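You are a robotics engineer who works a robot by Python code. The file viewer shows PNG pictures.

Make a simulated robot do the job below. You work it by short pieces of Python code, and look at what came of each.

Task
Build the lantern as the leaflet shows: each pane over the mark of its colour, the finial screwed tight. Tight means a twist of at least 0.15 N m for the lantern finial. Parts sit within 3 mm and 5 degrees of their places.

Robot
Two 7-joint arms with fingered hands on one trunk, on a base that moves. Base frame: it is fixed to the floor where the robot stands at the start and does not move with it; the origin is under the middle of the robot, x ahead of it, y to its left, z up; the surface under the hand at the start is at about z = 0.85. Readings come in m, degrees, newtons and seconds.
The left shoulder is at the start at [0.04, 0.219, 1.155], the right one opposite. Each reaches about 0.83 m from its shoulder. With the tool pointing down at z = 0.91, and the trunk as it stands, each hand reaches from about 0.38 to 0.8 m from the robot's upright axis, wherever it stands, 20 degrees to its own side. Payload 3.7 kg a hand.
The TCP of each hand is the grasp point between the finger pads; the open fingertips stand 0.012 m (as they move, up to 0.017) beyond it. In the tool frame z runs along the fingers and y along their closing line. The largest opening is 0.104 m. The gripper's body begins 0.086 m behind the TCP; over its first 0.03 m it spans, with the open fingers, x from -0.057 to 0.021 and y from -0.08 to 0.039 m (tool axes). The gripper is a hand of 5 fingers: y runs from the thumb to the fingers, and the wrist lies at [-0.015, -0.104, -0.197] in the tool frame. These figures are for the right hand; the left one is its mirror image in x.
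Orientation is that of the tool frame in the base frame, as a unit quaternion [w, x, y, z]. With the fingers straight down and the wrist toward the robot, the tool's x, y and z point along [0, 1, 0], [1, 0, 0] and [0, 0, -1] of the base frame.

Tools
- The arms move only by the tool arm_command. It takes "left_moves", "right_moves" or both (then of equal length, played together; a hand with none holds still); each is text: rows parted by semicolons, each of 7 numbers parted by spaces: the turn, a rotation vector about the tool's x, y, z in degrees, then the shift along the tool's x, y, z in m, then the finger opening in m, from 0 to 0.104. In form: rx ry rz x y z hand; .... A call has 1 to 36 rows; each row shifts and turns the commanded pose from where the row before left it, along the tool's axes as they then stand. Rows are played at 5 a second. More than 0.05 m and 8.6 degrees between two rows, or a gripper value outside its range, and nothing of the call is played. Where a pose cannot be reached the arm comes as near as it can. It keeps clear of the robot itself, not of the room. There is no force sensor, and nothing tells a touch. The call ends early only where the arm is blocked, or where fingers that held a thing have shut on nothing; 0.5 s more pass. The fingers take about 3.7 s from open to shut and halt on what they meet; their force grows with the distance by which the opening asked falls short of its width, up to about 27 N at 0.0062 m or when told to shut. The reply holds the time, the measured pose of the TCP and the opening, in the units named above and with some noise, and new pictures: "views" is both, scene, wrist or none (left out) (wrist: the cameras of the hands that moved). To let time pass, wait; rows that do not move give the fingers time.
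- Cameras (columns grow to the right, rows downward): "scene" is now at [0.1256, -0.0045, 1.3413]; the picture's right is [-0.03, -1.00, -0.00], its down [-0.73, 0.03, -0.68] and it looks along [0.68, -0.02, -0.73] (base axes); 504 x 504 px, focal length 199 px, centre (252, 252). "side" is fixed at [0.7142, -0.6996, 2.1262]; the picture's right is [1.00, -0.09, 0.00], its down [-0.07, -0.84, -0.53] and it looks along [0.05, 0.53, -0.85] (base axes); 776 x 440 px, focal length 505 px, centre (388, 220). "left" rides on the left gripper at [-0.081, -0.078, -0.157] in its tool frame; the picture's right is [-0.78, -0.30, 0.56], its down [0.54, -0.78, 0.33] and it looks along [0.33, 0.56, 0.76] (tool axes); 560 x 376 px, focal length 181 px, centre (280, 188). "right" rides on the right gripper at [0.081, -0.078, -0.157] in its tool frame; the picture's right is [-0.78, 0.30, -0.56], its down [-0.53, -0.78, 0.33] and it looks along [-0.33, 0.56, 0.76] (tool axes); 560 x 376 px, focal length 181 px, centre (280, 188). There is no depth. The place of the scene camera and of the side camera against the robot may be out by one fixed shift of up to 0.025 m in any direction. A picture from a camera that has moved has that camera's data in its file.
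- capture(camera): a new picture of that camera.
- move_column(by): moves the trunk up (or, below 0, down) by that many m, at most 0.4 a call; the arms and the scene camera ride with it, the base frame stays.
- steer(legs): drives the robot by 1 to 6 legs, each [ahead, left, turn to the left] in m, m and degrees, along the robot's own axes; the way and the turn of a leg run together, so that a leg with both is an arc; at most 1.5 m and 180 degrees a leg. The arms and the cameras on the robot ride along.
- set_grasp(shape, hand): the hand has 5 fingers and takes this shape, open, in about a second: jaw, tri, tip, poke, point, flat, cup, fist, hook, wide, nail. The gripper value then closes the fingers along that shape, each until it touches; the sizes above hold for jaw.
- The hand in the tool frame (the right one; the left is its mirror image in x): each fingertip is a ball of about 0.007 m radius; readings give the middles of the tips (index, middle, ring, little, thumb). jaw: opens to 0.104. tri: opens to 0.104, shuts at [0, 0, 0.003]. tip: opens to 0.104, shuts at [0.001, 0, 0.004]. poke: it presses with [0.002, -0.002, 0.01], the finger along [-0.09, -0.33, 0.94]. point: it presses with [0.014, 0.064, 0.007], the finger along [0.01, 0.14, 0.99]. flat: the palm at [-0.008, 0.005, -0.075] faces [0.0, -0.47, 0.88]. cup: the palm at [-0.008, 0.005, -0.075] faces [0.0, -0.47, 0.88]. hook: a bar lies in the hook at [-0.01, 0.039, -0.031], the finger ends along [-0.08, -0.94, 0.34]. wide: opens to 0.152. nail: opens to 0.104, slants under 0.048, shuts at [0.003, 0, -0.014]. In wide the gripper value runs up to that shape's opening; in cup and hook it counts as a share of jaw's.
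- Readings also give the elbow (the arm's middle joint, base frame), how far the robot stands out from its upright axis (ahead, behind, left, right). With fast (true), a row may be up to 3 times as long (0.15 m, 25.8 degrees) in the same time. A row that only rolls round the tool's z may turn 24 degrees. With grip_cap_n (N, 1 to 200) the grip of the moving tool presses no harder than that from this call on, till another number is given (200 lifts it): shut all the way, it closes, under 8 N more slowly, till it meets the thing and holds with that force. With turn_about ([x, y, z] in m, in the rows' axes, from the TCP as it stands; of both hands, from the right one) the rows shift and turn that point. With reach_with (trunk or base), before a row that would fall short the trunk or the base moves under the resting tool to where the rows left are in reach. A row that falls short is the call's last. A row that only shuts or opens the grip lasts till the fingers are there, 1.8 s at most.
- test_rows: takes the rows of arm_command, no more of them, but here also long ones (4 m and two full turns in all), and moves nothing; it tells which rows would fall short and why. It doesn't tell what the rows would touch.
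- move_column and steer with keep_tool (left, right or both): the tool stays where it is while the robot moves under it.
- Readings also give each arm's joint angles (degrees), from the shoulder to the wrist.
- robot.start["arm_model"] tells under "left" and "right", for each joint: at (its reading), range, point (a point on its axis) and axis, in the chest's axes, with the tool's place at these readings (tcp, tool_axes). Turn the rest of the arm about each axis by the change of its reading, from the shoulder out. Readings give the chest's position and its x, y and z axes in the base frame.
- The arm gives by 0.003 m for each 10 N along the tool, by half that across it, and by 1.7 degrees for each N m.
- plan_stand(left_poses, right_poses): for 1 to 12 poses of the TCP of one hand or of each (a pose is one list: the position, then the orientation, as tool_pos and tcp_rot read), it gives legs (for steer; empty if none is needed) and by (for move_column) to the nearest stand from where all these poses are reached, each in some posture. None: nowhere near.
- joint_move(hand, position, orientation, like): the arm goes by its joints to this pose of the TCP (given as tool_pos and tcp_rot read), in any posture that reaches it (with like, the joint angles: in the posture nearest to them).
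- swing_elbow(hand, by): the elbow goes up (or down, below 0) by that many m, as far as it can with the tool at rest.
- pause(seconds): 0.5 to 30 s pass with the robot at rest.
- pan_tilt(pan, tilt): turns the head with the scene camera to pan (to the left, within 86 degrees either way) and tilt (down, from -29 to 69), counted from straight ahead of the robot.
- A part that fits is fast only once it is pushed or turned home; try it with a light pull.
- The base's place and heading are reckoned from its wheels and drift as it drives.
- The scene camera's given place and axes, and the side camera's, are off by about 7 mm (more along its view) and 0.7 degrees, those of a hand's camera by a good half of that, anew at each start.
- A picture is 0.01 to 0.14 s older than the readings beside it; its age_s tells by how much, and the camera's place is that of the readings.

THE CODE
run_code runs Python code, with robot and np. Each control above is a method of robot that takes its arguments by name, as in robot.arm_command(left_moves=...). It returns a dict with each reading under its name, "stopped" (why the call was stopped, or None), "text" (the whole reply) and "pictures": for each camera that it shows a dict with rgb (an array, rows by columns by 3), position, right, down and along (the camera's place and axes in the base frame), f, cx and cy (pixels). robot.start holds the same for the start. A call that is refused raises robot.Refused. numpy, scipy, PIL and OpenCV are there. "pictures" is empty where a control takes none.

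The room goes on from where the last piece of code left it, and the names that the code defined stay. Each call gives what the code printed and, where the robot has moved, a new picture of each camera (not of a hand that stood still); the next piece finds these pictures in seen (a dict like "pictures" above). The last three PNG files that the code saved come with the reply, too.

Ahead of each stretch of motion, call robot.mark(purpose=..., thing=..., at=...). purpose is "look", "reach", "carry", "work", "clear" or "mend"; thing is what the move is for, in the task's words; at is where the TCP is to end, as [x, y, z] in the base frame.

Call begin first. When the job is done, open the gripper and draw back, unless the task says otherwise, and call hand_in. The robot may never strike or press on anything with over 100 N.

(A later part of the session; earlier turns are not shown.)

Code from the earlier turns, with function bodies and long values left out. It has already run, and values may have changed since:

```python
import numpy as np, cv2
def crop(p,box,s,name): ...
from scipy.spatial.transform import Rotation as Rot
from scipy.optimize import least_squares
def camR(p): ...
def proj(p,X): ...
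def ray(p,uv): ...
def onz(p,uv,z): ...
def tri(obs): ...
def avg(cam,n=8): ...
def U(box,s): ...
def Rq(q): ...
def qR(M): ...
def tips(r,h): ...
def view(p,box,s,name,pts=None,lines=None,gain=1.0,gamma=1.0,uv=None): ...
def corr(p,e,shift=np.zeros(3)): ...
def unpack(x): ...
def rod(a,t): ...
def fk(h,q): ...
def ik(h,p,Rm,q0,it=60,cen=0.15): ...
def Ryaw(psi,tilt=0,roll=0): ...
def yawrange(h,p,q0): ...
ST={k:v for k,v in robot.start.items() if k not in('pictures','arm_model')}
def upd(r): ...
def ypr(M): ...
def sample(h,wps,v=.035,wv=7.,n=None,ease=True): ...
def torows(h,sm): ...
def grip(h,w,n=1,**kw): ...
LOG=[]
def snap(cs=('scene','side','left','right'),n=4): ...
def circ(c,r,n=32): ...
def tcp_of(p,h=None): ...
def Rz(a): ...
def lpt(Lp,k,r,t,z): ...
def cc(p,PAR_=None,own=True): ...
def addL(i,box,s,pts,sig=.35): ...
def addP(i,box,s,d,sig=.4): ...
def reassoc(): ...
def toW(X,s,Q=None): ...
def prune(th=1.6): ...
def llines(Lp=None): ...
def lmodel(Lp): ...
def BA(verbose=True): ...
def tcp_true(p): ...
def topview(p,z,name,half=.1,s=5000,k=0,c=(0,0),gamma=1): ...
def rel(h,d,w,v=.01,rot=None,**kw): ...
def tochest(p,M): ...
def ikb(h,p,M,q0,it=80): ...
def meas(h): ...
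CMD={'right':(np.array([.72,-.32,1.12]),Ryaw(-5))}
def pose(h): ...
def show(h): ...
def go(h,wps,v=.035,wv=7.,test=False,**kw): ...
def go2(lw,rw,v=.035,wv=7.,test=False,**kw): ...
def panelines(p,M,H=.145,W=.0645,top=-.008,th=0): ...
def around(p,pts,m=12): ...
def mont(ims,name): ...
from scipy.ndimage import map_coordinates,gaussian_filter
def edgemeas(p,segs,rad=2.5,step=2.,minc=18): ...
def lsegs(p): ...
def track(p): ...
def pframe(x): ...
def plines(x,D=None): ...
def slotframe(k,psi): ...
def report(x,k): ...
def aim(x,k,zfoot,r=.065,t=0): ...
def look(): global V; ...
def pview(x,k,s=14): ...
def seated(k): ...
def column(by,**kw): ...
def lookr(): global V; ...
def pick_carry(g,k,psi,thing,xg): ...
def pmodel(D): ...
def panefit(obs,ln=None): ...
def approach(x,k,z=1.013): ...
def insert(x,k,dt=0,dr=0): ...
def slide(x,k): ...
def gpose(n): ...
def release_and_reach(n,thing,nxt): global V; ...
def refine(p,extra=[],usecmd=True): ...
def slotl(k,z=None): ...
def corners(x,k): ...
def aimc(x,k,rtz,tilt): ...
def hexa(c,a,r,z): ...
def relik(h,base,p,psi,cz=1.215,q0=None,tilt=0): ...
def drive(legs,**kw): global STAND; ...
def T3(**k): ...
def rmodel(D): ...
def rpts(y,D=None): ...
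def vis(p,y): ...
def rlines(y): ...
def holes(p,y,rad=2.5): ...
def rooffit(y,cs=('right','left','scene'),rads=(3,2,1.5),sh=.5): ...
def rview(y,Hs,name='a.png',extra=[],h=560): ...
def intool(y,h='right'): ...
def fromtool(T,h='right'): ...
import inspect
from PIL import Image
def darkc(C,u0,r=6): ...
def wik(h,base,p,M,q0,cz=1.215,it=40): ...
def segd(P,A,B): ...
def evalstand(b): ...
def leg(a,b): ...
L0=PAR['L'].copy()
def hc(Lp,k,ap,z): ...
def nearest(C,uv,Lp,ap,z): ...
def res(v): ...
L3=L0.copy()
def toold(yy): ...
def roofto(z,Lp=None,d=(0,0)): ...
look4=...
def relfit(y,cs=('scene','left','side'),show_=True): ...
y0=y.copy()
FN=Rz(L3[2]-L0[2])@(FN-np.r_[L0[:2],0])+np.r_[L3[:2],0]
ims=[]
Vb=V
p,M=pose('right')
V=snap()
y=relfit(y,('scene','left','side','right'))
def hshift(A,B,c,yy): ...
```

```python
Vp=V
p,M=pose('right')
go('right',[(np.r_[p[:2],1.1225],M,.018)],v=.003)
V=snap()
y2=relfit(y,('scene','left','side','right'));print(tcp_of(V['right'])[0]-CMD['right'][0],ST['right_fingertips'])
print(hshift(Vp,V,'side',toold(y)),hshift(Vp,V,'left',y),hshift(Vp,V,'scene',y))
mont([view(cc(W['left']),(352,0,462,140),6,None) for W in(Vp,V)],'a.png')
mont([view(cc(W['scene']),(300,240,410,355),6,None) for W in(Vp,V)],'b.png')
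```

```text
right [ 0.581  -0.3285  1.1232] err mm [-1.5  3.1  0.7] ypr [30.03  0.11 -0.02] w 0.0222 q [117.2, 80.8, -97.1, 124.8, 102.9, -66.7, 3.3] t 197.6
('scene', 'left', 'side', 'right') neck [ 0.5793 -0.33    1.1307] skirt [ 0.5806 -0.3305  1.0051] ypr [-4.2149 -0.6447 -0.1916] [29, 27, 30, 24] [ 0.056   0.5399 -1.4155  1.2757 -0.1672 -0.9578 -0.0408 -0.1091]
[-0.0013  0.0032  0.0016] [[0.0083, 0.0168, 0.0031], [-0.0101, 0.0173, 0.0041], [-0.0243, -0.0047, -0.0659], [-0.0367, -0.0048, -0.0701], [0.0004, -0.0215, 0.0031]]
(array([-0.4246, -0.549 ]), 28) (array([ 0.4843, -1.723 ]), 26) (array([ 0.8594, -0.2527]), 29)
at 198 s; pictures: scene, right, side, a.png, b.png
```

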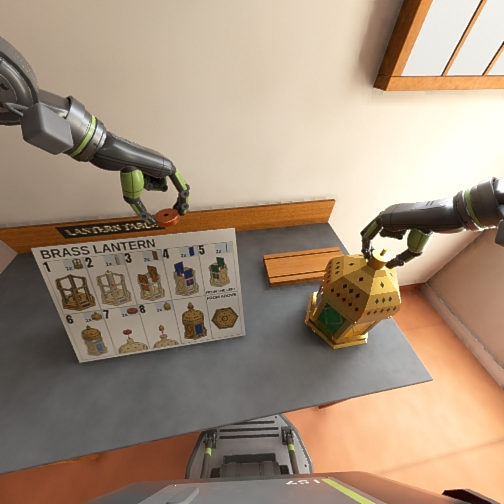

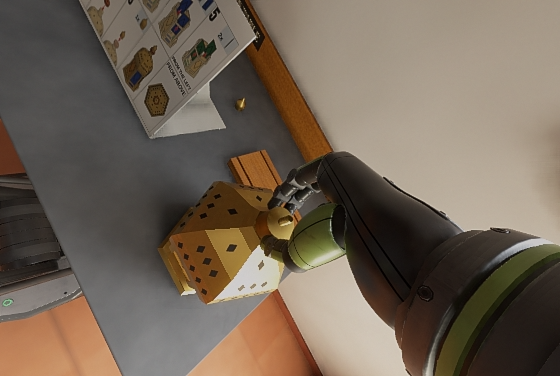

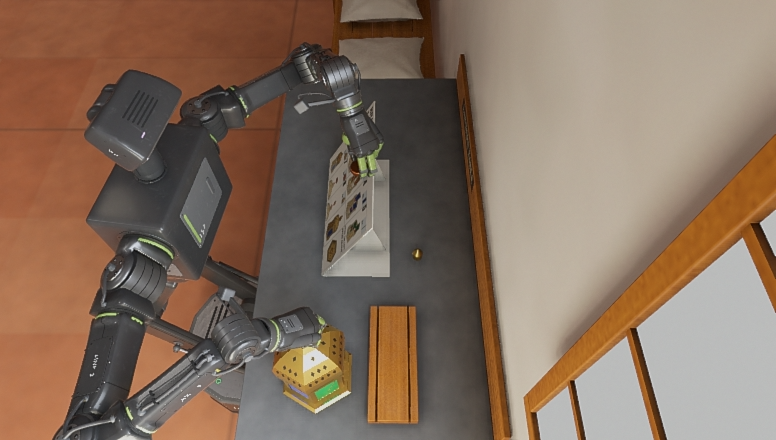

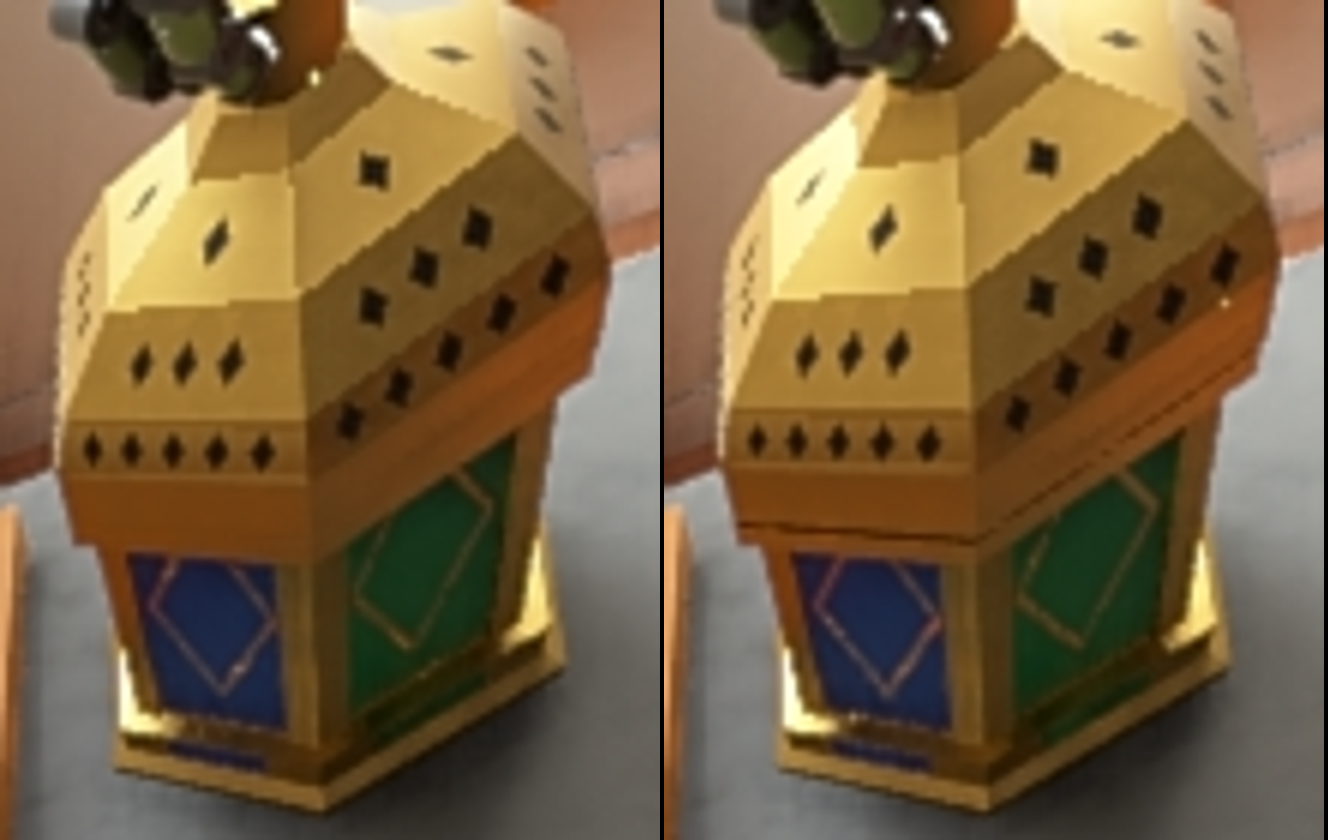

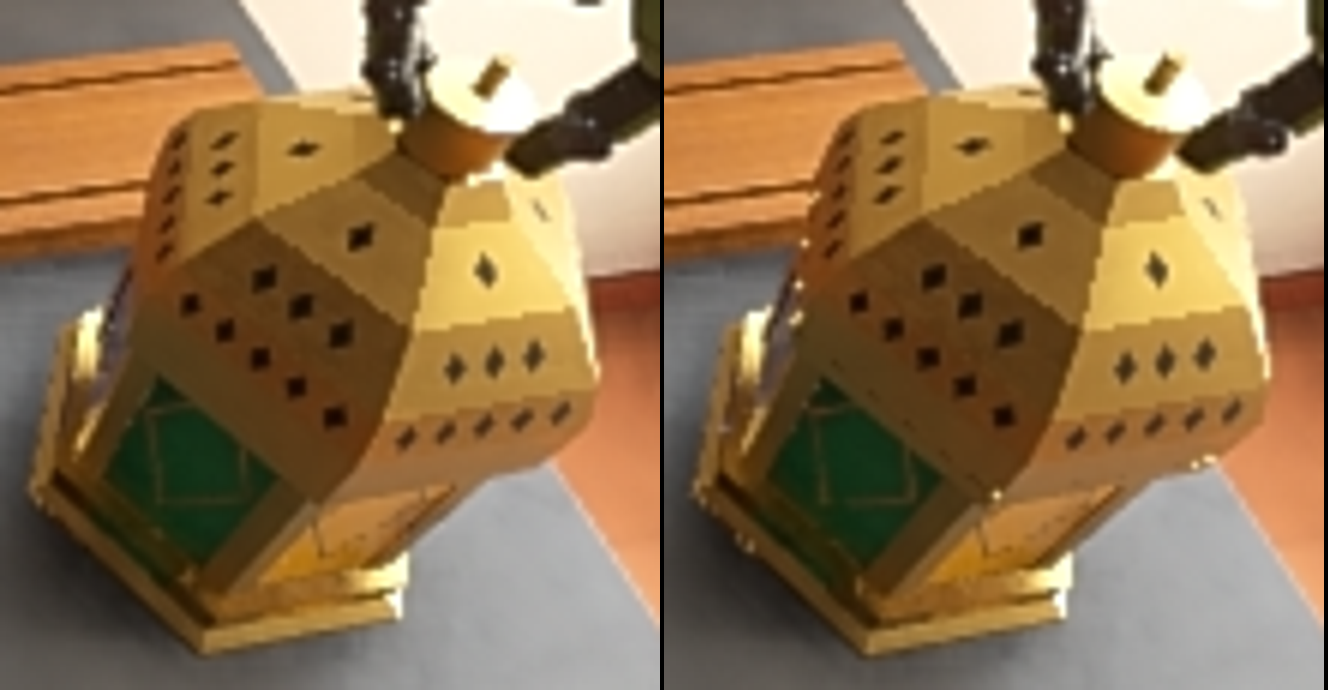

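```python
p,M=pose('right')
go('right',[(np.r_[p[:2],1.150],M,.018)],v=.006)
V=snap();y0=y.copy();y0[2]=1.158;y2=relfit(y0,('scene','left','side','right'))
best=[q for q in LOG if q['cam']=='right' and q['stand']==2]
print([(q['id'],np.round(q['position'],2)) for q in best])
# rectified leaflet, step 6
def rect(C,u0,u1,v0,v1,s=5000):
    O=np.array([.624,.364,.855]);ex=np.array([.592,-.054,.855])-O;ex/=np.linalg.norm(ex);ey=np.array([.774,.351,1.118])-O;ey/=np.linalg.norm(ey)
    uu,vv=np.meshgrid(np.arange(u0,u1,1/s),np.arange(v1,v0,-1/s));q=proj(C,O+uu.reshape(-1,1)*ex+vv.reshape(-1,1)*ey)-.5
    return cv2.remap(C['rgb'].astype(np.uint8),q[:,0].reshape(uu.shape).astype(np.float32),q[:,1].reshape(uu.shape).astype(np.float32),cv2.INTER_CUBIC)
Image.fromarray(rect(cc(best[-2]),0,.2,0,.16)).save('a.png')
```

```text
right [ 0.5819 -0.3286  1.151 ] err mm [-0.5  2.9  1. ] ypr [29.96 -0.07  0.  ] w 0.0226 q [119.3, 79.0, -94.1, 122.3, 106.0, -70.6, 3.7] t 199.3
('scene', 'left', 'side', 'right') neck [ 0.5804 -0.3296  1.1585] skirt [ 0.5808 -0.3289  1.0329] ypr [-4.0913 -0.1294  0.3014] [29, 22, 31, 24] [ 0.4729  0.2889 -1.5048  0.7268 -0.1293 -0.8212 -0.1475  0.0739]
[(174, array([0.57, 0.51, 1.35])), (175, array([0.6 , 0.54, 1.15])), (181, array([0.59, 0.54, 1.18])), (182, array([0.56, 0.49, 1.17])), (185, array([0.56, 0.49, 1.13])), (188, array([0.55, 0.49, 1.16])), (194, array([0.55, 0.49, 1.16])), (198, array([0.49, 0.24, 1.33]))]
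at 199 s; pictures: scene, right, side, a.png
```

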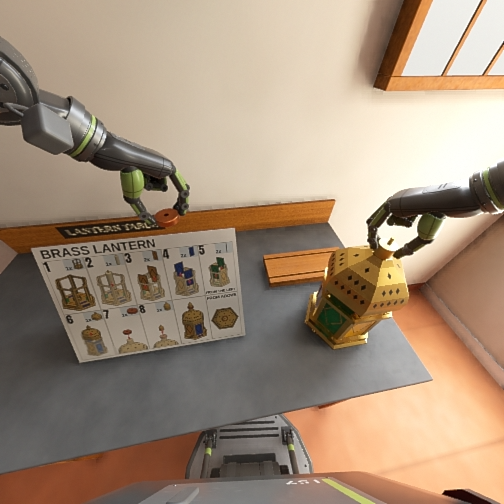

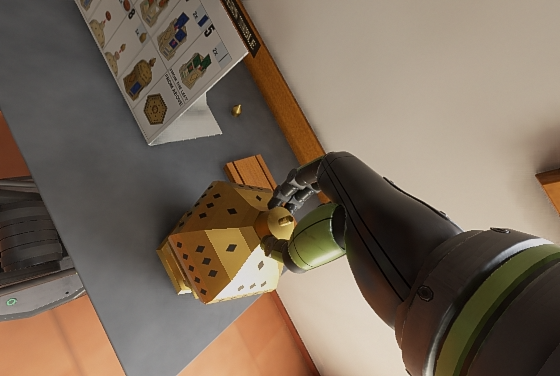

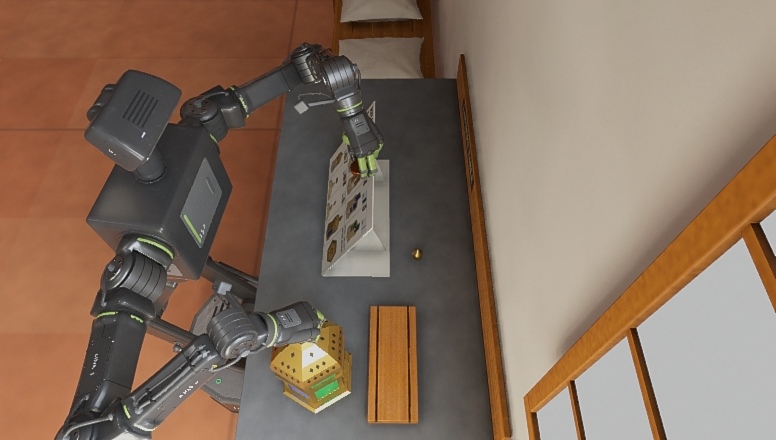

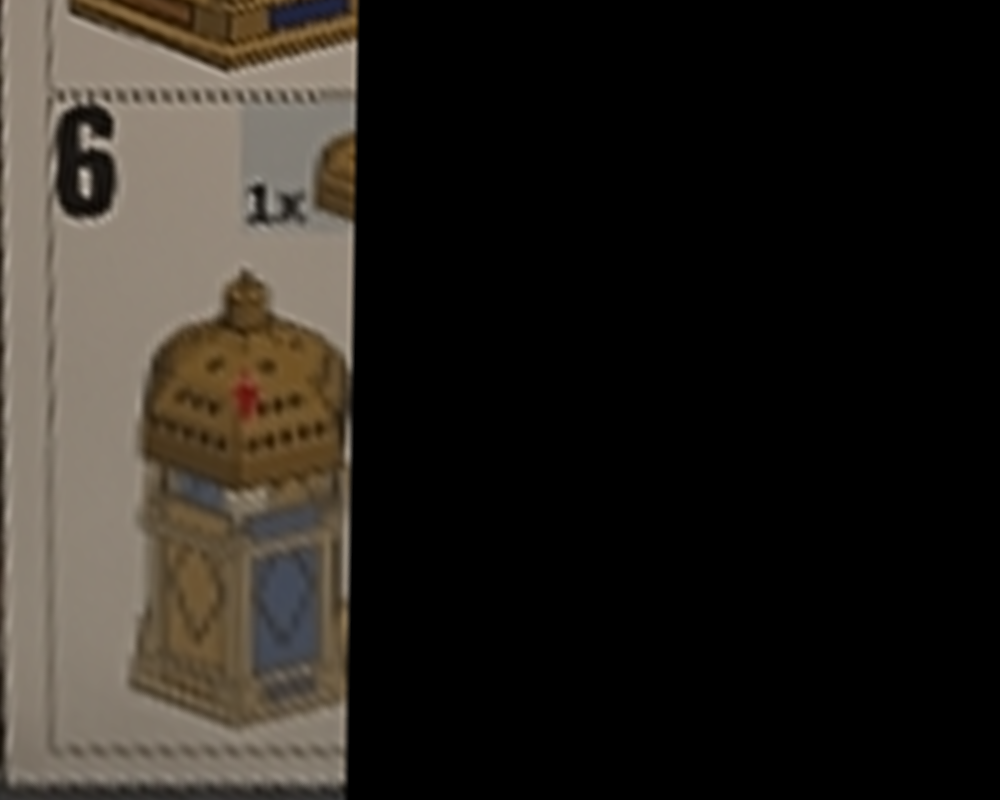

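```python
p,M=pose('right');p[1]-=.0004
go('right',[(np.r_[p[:2],1.122],M,.018)],v=.005)
e=meas('right')[0]-CMD['right'][0]
if e[2]<.003:
    go('right',[(np.r_[p[:2],1.1105],M,.018)],v=.003)
V=snap()
y2=relfit(y,('scene','left','side','right'));print(tcp_of(V['right'])[0]-CMD['right'][0],ST['right_fingertips'])
print(hshift(Vp,V,'side',toold(y)),hshift(Vp,V,'left',y),hshift(Vp,V,'scene',y))
mont([view(cc(W['left']),(352,0,462,140),6,None) for W in(Vp,V)],'a.png')
```

```text
right [ 0.5815 -0.3302  1.1221] err mm [-1.   1.8  0.1] ypr [29.86  0.02  0.09] w 0.0226 q [120.6, 80.8, -100.9, 124.5, 103.3, -66.0, 2.9] t 201.2
right [ 0.5817 -0.3284  1.1184] err mm [-0.8  3.6  7.9] ypr [29.83 -0.39 -0.27] w 0.0231 q [119.7, 80.8, -101.0, 124.8, 102.4, -65.1, 3.0] t 202.9
('scene', 'left', 'side', 'right') neck [ 0.5799 -0.33    1.1269] skirt [ 0.5804 -0.3298  1.0013] ypr [-3.9814 -0.1974  0.1245] [29, 28, 29, 23] [ 0.2941  0.1339 -1.4287  0.5535  0.1243 -0.6232 -0.2926  0.1692]
[-0.0011  0.0037  0.0077] [[0.0079, 0.0163, 0.0028], [-0.0098, 0.0163, 0.0032], [-0.0243, -0.0047, -0.0659], [-0.0367, -0.0048, -0.0701], [0.0004, -0.0215, 0.0031]]
(array([0.1951, 0.065 ]), 28) (array([-0.2964, -0.0605]), 26) (array([ 0.0619, -0.5251]), 29)
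at 203 s; pictures: scene, right, side, a.png
```

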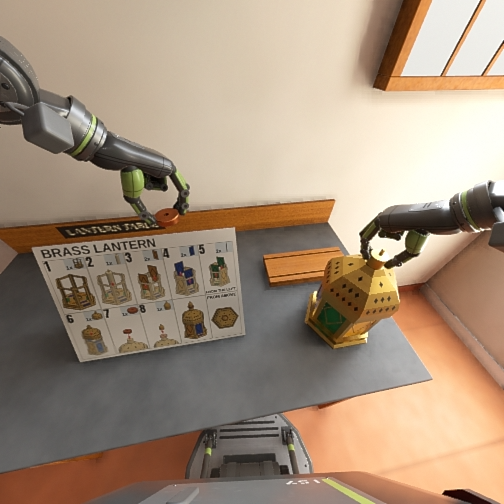

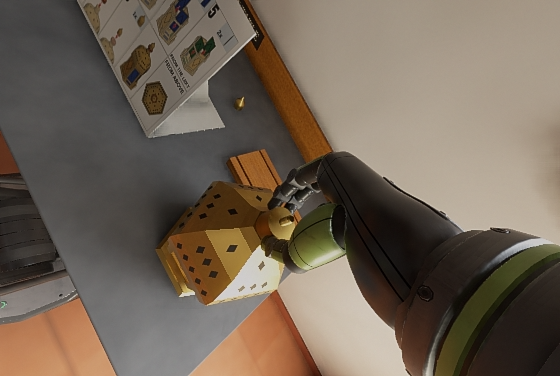

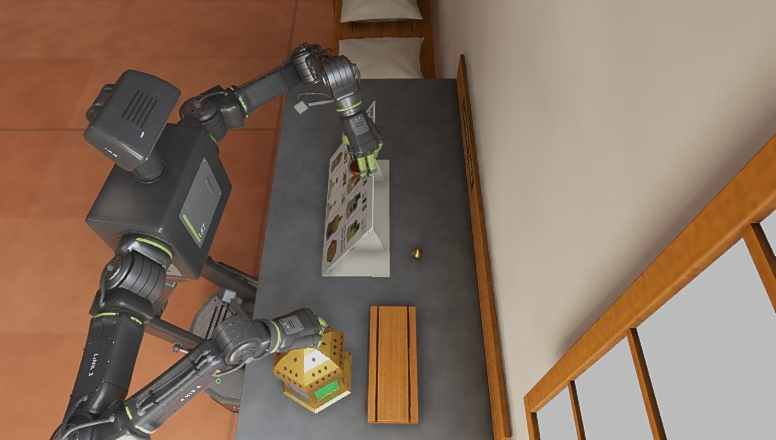

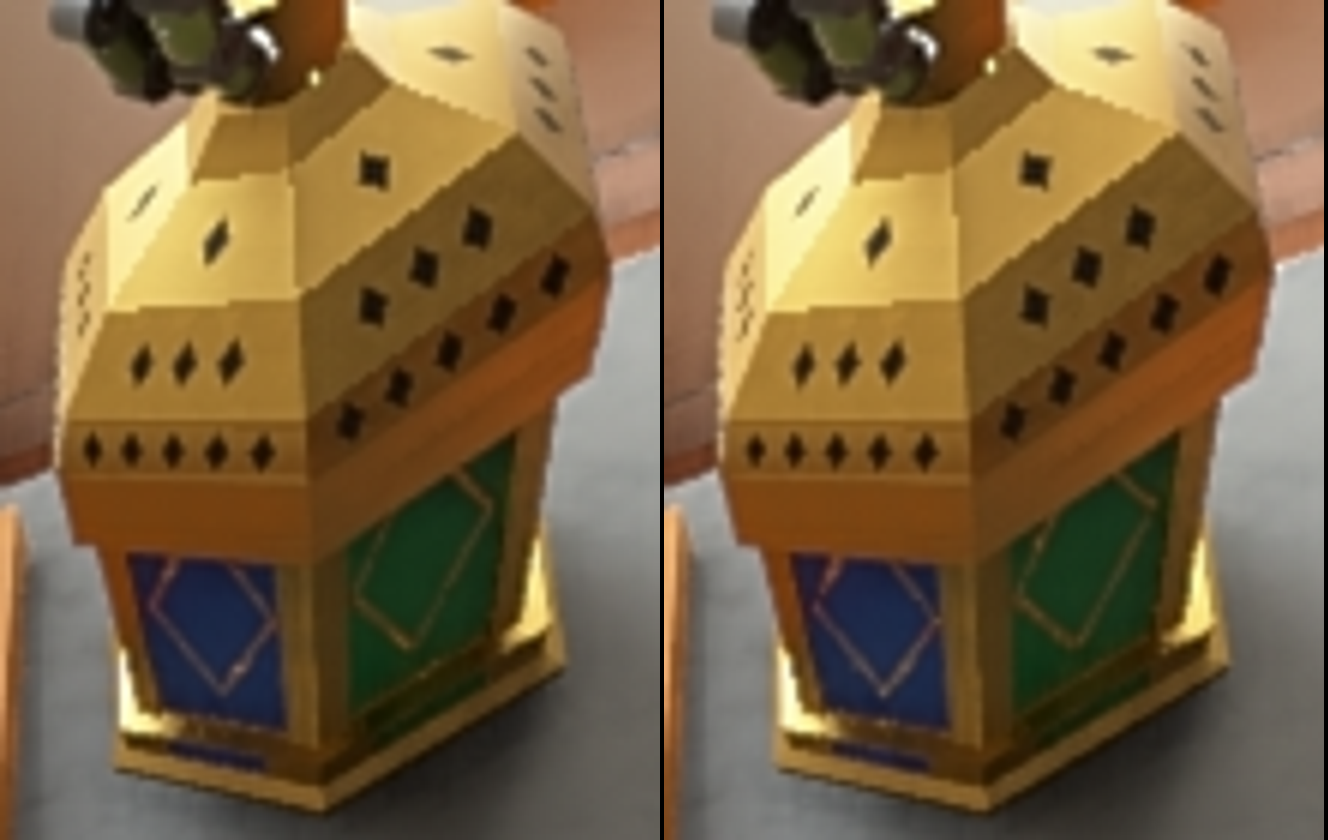

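```python
p,M=pose('right');CMD['right']=(p+[-.001,.003,.001],M);p,M=pose('right')
YS=np.r_[.5802,-.3296,1.1273,0,0,np.radians(-4.2)]
rw=[(np.r_[p[:2],1.175],M,.052,.015),((.595,-.42,1.18),Ryaw(42),.052),((.63,-.55,1.15),Ryaw(60),.052)]
lw=[((.64,-.2,1.195),Ryaw(-69),.034),((.5802,-.3296,1.176),Ryaw(-72),.034,.02)]
t=go('right',rw,test=True);print(t)
if t.startswith('every'):
    robot.mark(purpose='clear',thing='roof',at=[.63,-.55,1.15])
    go('right',[(p+[0,0,.007],M,.018)],v=.007)
    grip('right',.052)
    go('right',rw)
    t=go('left',lw,v=.03,test=True);print(t)
    V=snap();y=relfit(YS,('scene','left','side','right'))
    print(hshift(Vp,V,'side',toold(y)),hshift(Vp,V,'left',y),hshift(Vp,V,'scene',y));Vr=V
    ims=[]
    for c in('scene','right','left','side'):
        C=cc(V[c]);yy=toold(YS) if c=='side' else YS;bx=around(C,[yy[:3]],20);print(c,bx);ims.append(view(C,bx,12,None,lines=rlines(yy)[1:],gamma=.9))
    mont(ims,'a.png')
```

```text
every row is in reach
right fingertips at the last pose, as now bent (base frame): [[0.631, -0.533, 1.147], [0.647, -0.541, 1.147], [0.649, -0.567, 1.216], [0.66, -0.573, 1.22], [0.619, -0.569, 1.147]]
right [ 0.5822 -0.3293  1.1191] err mm [ 0.8 -0.3  0.6] ypr [29.89  0.03 -0.  ] w 0.0226 q [119.7, 80.7, -100.6, 124.5, 102.9, -65.7, 2.9] t 203.5
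right [ 0.582  -0.3295  1.1197] err mm [ 0.6 -0.6  1.2] ypr [29.96 -0.04 -0.05] w 0.052 q [119.7, 80.8, -100.6, 124.6, 102.9, -65.7, 2.8] t 205.0
[[0.0084, 0.0328, 0.0042], [-0.0081, 0.0331, 0.0037], [-0.0246, -0.0065, -0.0562], [-0.0362, -0.0077, -0.0628], [0.0003, -0.0338, 0.0023]]
right [ 0.6298 -0.5509  1.1487] err mm [-0.2 -0.9 -1.3] ypr [59.71 -0.03  0.05] w 0.052 q [110.6, 64.2, -96.0, 53.7, 126.8, -98.1, -75.3] t 207.9
every row is in reach
left fingertips at the last pose, as now bent (base frame): [[0.58, -0.357, 1.171], [0.597, -0.35, 1.172], [0.603, -0.318, 1.24], [0.614, -0.312, 1.245], [0.572, -0.304, 1.172]]
('scene', 'left', 'side', 'right') neck [ 0.5803 -0.3302  1.1275] skirt [ 0.5808 -0.3297  1.0018] ypr [-3.85   -0.2334  0.2639] [29, 27, 39, 30] [ 0.351   0.2873 -0.5144  0.2159  0.102  -0.455  -0.3771  0.7861]
(array([0.4532, 0.1247]), 28) (array([-0.0215, -0.2068]), 27) (array([0.4185, 0.1273]), 29)
scene (359, 235, 399, 275)
right (196, 43, 236, 83)
left (378, -26, 418, 13)
side (282, 317, 322, 357)
at 208 s; pictures: scene, right, side, a.png
```

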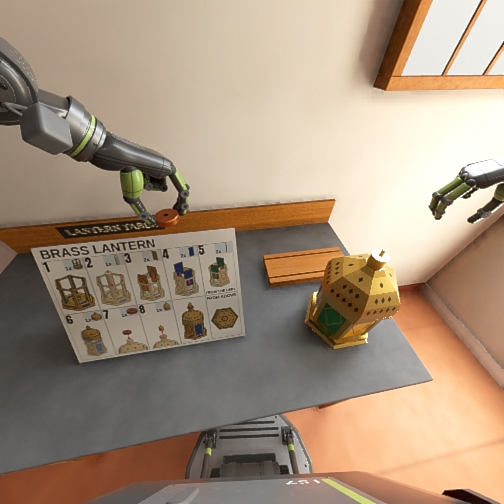

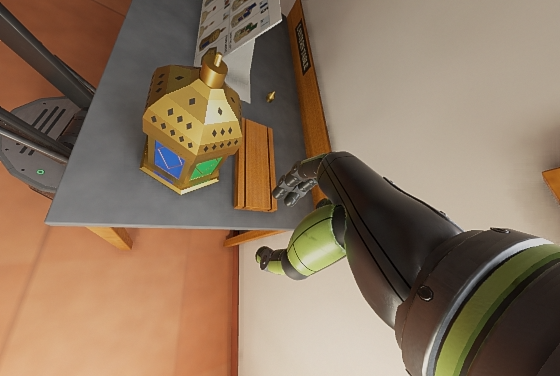

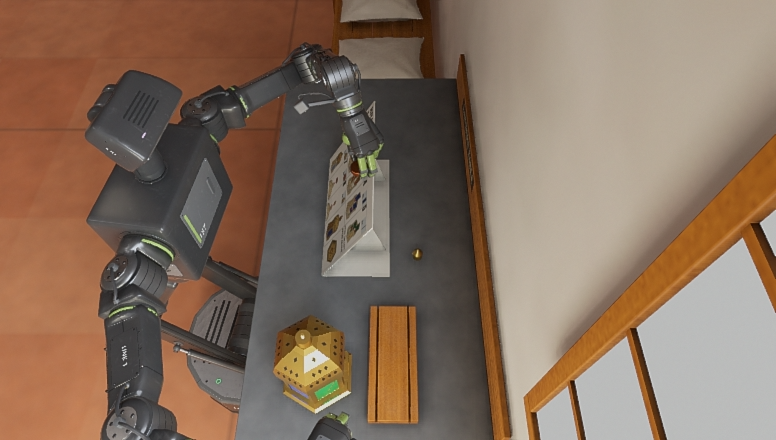

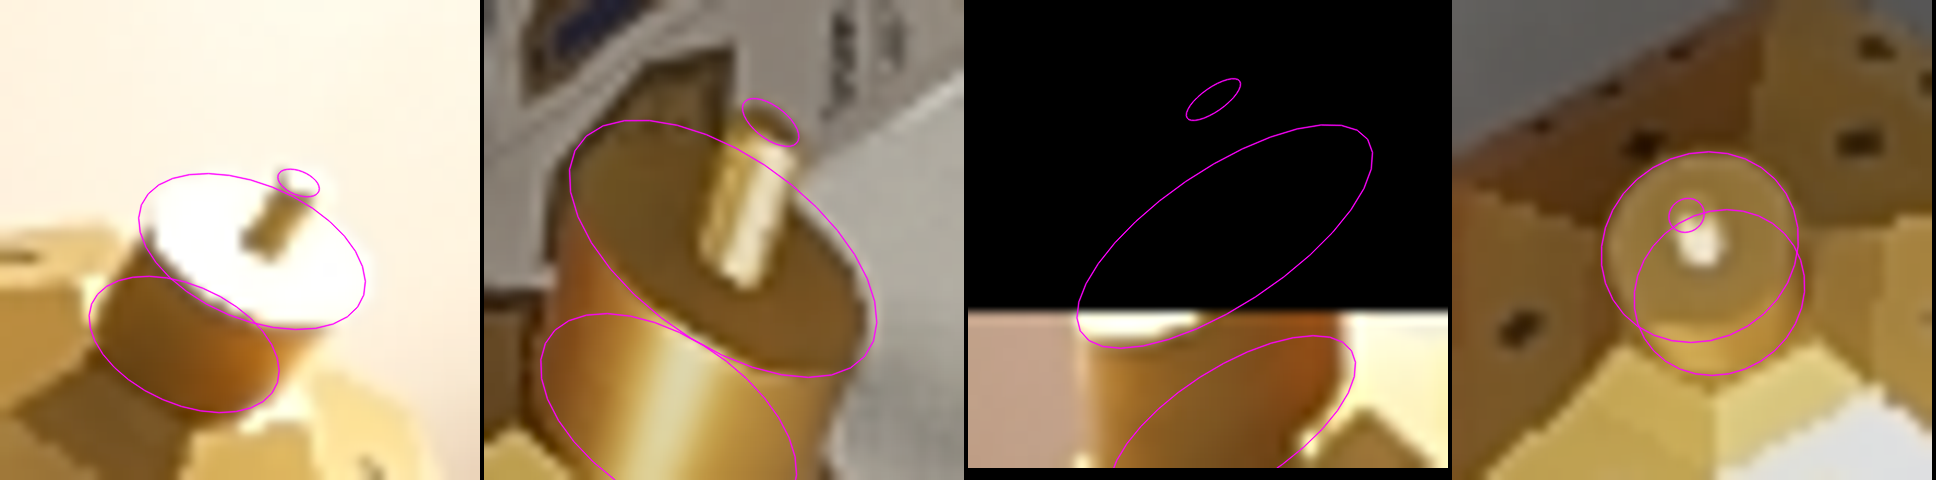

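```python
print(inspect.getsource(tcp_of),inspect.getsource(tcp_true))
Lq=cc(V['left']);u=darkc(Lq,(287.6,222.8),7);pt,Mt=tcp_of(V['left']);print(u)
hole=onz(Lq,u,pt[2]-.0018);HT=Mt.T@(hole-pt);print('hole in tool',HT)
CMD['left']=meas('left')
tg=np.array([.5803,-.3300,1.176-.0018])-Ryaw(-72)@HT;print(tg)
robot.mark(purpose='carry',thing='red ring',at=[.580,-.330,1.138])
lw=[((.64,-.2,1.195),Ryaw(-69),.034),(tg,Ryaw(-72),.034,.02)]
go('left',lw,v=.03)
V=snap();y=relfit(YS,('scene','left','side','right'))
ims=[]
hp=meas('left')[0]+meas('left')[1]@HT
for c in('scene','right','left','side'):
    C=cc(V[c]);yy=toold(YS) if c=='side' else YS;bx=around(C,[yy[:3]+[0,0,.022]],40);print(c,bx);hh=toold(np.r_[hp,0,0,0])[:3] if c=='side' else hp
    ims.append(view(C,bx,11,None,lines=rlines(yy)[1:2]+rlines(yy)[3:]+[circ(hh,.004),circ(hh-[0,0,.002],.022)],gamma=.9))
mont(ims[:2],'a.png');mont(ims[2:],'b.png')
```

```text
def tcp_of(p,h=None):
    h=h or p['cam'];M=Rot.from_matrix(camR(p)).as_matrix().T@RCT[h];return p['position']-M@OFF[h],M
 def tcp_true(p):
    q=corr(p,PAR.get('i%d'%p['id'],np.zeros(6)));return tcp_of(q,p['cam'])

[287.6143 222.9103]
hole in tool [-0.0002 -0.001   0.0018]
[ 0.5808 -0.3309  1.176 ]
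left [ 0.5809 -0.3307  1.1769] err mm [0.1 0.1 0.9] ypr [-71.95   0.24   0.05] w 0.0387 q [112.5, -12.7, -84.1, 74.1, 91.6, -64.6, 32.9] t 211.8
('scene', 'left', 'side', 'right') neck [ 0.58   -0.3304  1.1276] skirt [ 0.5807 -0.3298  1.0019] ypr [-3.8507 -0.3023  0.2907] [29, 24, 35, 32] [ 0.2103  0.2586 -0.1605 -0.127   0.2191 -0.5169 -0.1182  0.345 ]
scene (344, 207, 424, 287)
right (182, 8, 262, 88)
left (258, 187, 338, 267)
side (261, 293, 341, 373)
at 212 s; pictures: scene, left, side, a.png, b.png
```

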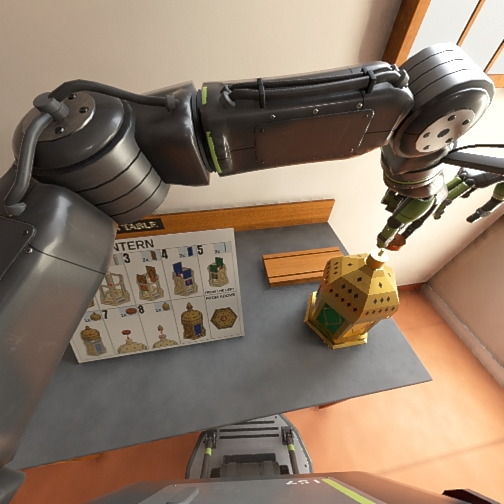

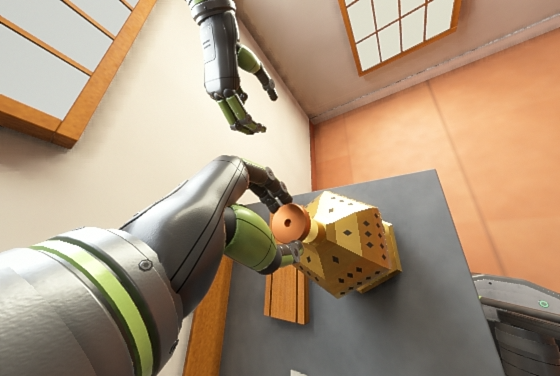

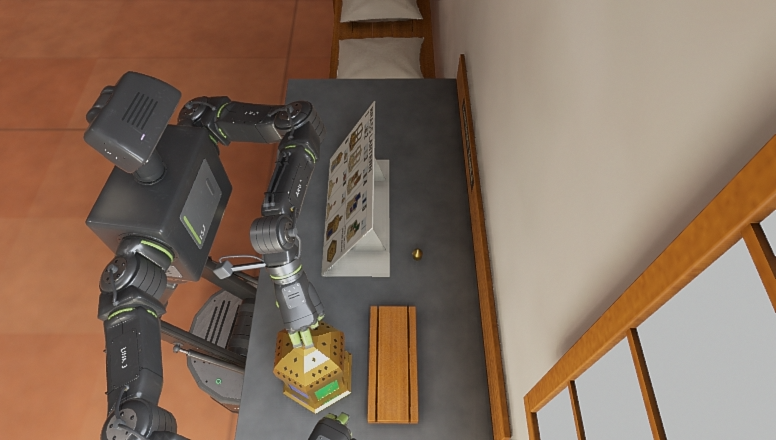

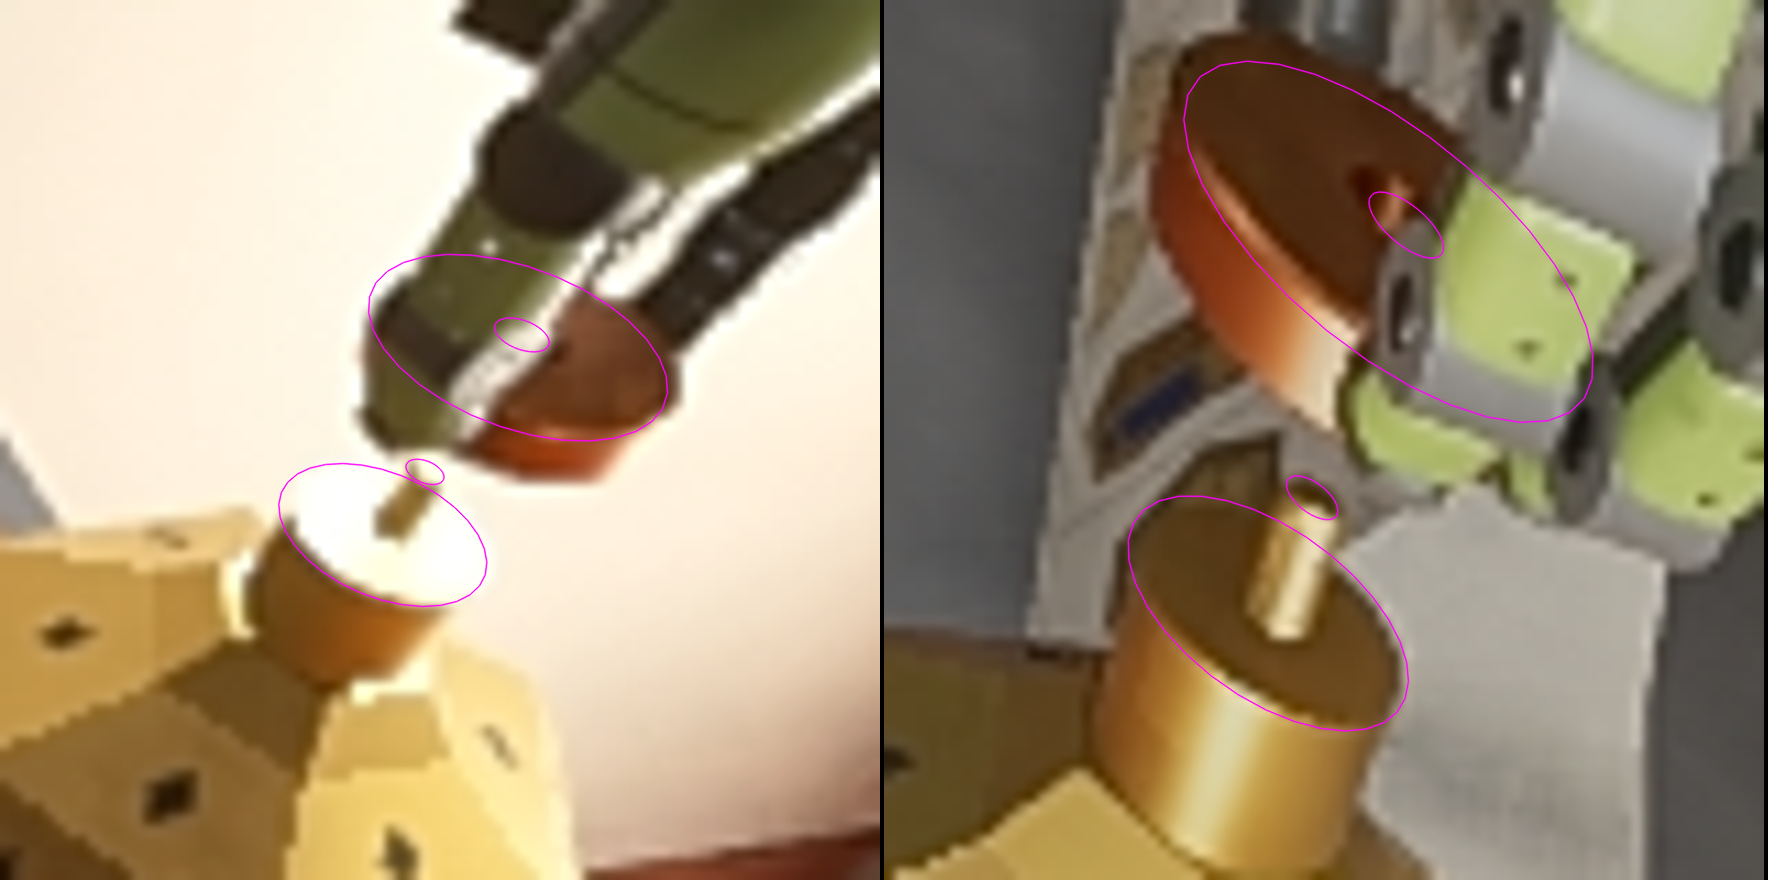

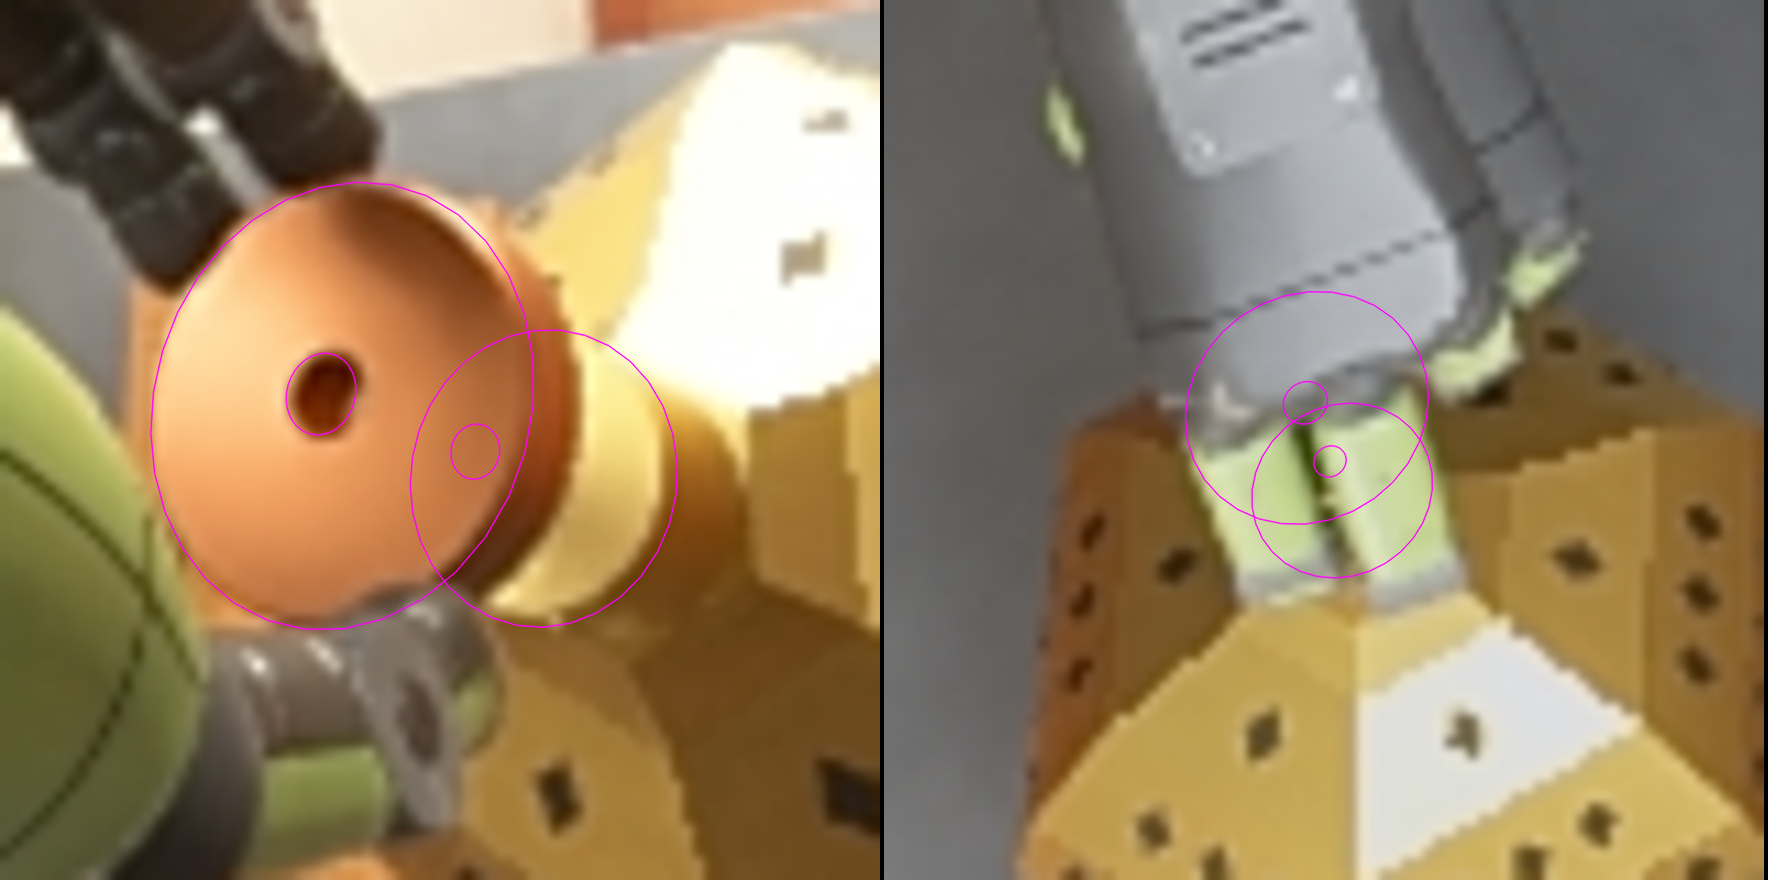

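```python
from scipy.spatial import ConvexHull
TH=np.linspace(0,2*np.pi,72,endpoint=False)
def body(c,prof,ax=(0,0)):
    P=np.concatenate([np.c_[r*np.cos(TH),r*np.sin(TH),np.full(72,z)] for r,z in prof]);return np.array(c)+Rot.from_rotvec([ax[0],ax[1],0]).apply(P)
def sdist(C,P,uv):
    e=ConvexHull(proj(C,P)).equations;d=np.array(uv)@e[:,:2].T+e[:,2];j=d.argmax(1);return d.max(1),e[j,:2]
def snapedge(C,uv,nn,rad=1.3):
    im=C['rgb'].astype(float);out=[]
    for u,n in zip(np.array(uv),nn):
        t=np.array([-n[1],n[0]]);s=np.arange(-rad-.75,rad+.76,.125)
        pr=np.mean([np.stack([map_coordinates(im[...,c],[u[1]+s*n[1]+o*t[1]-.5,u[0]+s*n[0]+o*t[0]-.5],order=1) for c in range(3)],1) for o in(-1.2,-.6,0,.6,1.2)],0)
        g=np.linalg.norm(pr[8:]-pr[:-8],axis=1);w=np.clip(g-.7*g.max(),0,None);out.append(u+n*(w*s[4:-4]).sum()/w.sum())
    return np.array(out)
def ringprof(R,T,f=.0018): return [(R-f,0),(R-.3*f,-.3*f),(R,-f),(R,-T+f),(R-.3*f,-T+.3*f),(R-f,-T)]
Us=U((344,207),11);Ur=U((182,8),11);Ul=U((258,187),11)
Cs={c:cc(V[c]) for c in('scene','right','left')}
RS={'right':[Ur(a-884,b) for a,b in[(1238,30),(1300,40),(1175,70),(1155,130),(1150,180),(1170,255),(1200,305),(1230,345),(1270,388),(1300,410)]],
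    'scene':[Us(*a) for a in[(678,370),(660,410),(630,450),(600,480),(570,483),(540,482),(480,468),(620,305),(600,297)]],
    'left':[Ul(*a) for a in[(582,400),(570,480),(540,545),(510,580),(560,300),(300,628),(240,610)]]}
NS={'right':[Ur(a-884,b) for a,b in[(1403,690),(1392,740),(1382,790),(1398,640),(1375,595),(1352,565),(1122,560),(1112,610)]],
    'scene':[Us(*a) for a in[(272,528),(262,548),(432,632),(417,655)]]}
NT={'right':[Ur(a-884,b) for a,b in[(1150,610),(1190,660),(1240,698),(1290,722),(1345,730)]],
    'scene':[Us(*a) for a in[(298,548),(330,574),(370,596),(415,607)]],
    'left':[Ul(*a) for a in[(663,440),(661,490),(645,540),(612,585),(570,610),(530,616)]]}
SS={'right':[Ur(a-884,b) for a,b in[(1252,585),(1262,558),(1305,622),(1318,585),(1282,640),(1331,548),(1305,485)]],'scene':[Us(*a) for a in[(388,505),(400,490),(415,525),(428,505),(388,541)]]}
n0=YS[:3]
sb=lambda n,r=.0033,l=.0158:body(n,[(r,0),(r,l)])
for D,P in((RS,body(hp,ringprof(.022,.01))),(NS,body(n0,[(.016,0),(.016,-.03)])),(NT,body(n0,[(.016,0)])),(SS,sb(n0))):
    for c in D:D[c]=snapedge(Cs[c],D[c],sdist(Cs[c],P,D[c])[1],.9)
uh=darkc(Cs['left'],(287.8,222.9),7)
def res(v,sh=.4):
    h,n=v[:3],v[3:6];S={c:v[13+2*i:15+2*i] for i,c in enumerate(Cs)};o=[]
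    for D,P in((RS,body(h,ringprof(v[6],v[7]),v[11:13])),(NS,body(n,[(v[8],0),(v[8],-.03)])),(NT,body(n,[(v[8],0)])),(SS,sb(n,v[9],v[10]))):
        for c in D:o+=list(sdist(Cs[c],P,D[c]+S[c])[0]/.25)
    o+=list((proj(Cs['left'],h)[0]-uh-S['left'])/.15)
    return np.r_[o,v[13:]/sh,(n[2]-1.1273)/.0007,v[11:13]/.02]
x0=np.r_[hp,n0,.022,.01,.016,.0033,.0158,0,0,np.zeros(6)]
for sh in(.3,1.):
    s=least_squares(res,x0,x_scale=np.r_[[.001]*11,.02,.02,[.3]*6],loss='soft_l1',args=(sh,));v=s.x
    print('hole',v[:3],'neck',v[3:6],'diff mm',(v[:3]-v[3:6])*1e3,'R,T,rn,rs,ls',v[6:11],'tilt',np.degrees(v[11:13]),v[13:],np.median(np.abs(s.fun))*.25)
```

```text
hole [ 0.5789 -0.3296  1.1759] neck [ 0.5803 -0.3302  1.1278] diff mm [-1.3626  0.5675 48.1674] R,T,rn,rs,ls [0.0221 0.0119 0.0159 0.003  0.0152] tilt [ 0.2468 -0.1246] [-0.1023 -0.0376  0.038   0.0049  0.2166 -0.0591] 0.09945796423224351
hole [ 0.5786 -0.3296  1.1757] neck [ 0.5799 -0.3301  1.1275] diff mm [-1.3409  0.5433 48.2   ] R,T,rn,rs,ls [0.0221 0.0119 0.0159 0.003  0.0152] tilt [ 0.2678 -0.1095] [-0.0908  0.1663 -0.2771 -0.0047  0.5829 -0.0366] 0.09121961824234859
at 212 s; pictures: none, as the robot has not moved
```

```python
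v1=v.copy()
def anchors(C,P,uv):
    # 3D silhouette points next to the measured ones
    q=proj(C,P);H=ConvexHull(q);out=[]
    for u in uv:
        j=(H.equations[:,:2]@u+H.equations[:,2]).argmax();a,b=H.simplices[j];t=np.clip((u-q[a])@(q[b]-q[a])/((q[b]-q[a])@(q[b]-q[a])),0,1);out.append(P[a]*(1-t)+P[b]*t)
    return np.array(out)
RP=ringprof(.0221,.0119)
AR={c:anchors(Cs[c],body(v1[:3],RP),RS[c])-v1[:3] for c in RS}
d=np.array([.00135,-.00055,-.018]);rel('left',d,.034,v=.006)
V=snap();Cs={c:cc(V[c]) for c in('scene','right','left')}
def camshift(C,yy):
    h=holes(C,yy,2.5);return np.median(proj(C,rpts(yy)[[a[0] for a in h]])-[a[1] for a in h],0)
Vprev={c:[q for q in LOG if q['cam']==c][-2] for c in Cs}
S0={c:v1[13+2*i:15+2*i]-camshift(cc(Vprev[c]),YS) for i,c in enumerate(Cs)}
def ringfit(h0):
    Cs={c:cc(V[c]) for c in('scene','right','left')}
    S={c:camshift(Cs[c],YS)+S0[c] for c in Cs};h=h0.copy();uh=darkc(Cs['left'],(287.8,222.9),7)
    for rad in(1.5,1.):
        D={}
        for c in AR:
            u=proj(Cs[c],AR[c]+h);D[c]=snapedge(Cs[c],u-S[c],sdist(Cs[c],body(h,RP),u)[1],rad)
        s=least_squares(lambda h:np.concatenate([sdist(Cs[c],body(h,RP),D[c]+S[c])[0]/.25 for c in D]+[(proj(Cs['left'],h)[0]-uh-S['left'])/.15]),h,x_scale=.001,loss='soft_l1');h=s.x
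    print('hole-neck mm',(h-v1[3:6])*1e3,'mad',np.median(np.abs(s.fun))*.25,uh,S)
    mont([view(Cs[c],around(Cs[c],[h-[0,0,.012]],32),10,None,uv=D[c],gamma=.9) for c in Cs],'a.png');return h
hr=ringfit(v1[:3]+d)
```

```text
left [ 0.5819 -0.3328  1.1586] err mm [-0.2 -1.4  0.6] ypr [-72.05   0.22   0.06] w 0.0387 q [113.3, -12.9, -88.5, 75.1, 93.2, -60.3, 34.0] t 213.1
hole-neck mm [-0.9935 -1.9955 29.3672] mad 0.14160277151827216 [287.5242 222.7145] {'scene': array([-0.1408,  0.1947]), 'right': array([-0.2498, -0.0284]), 'left': array([ 1.7014, -0.5774])}
at 213 s; pictures: scene, left, side, a.png
```

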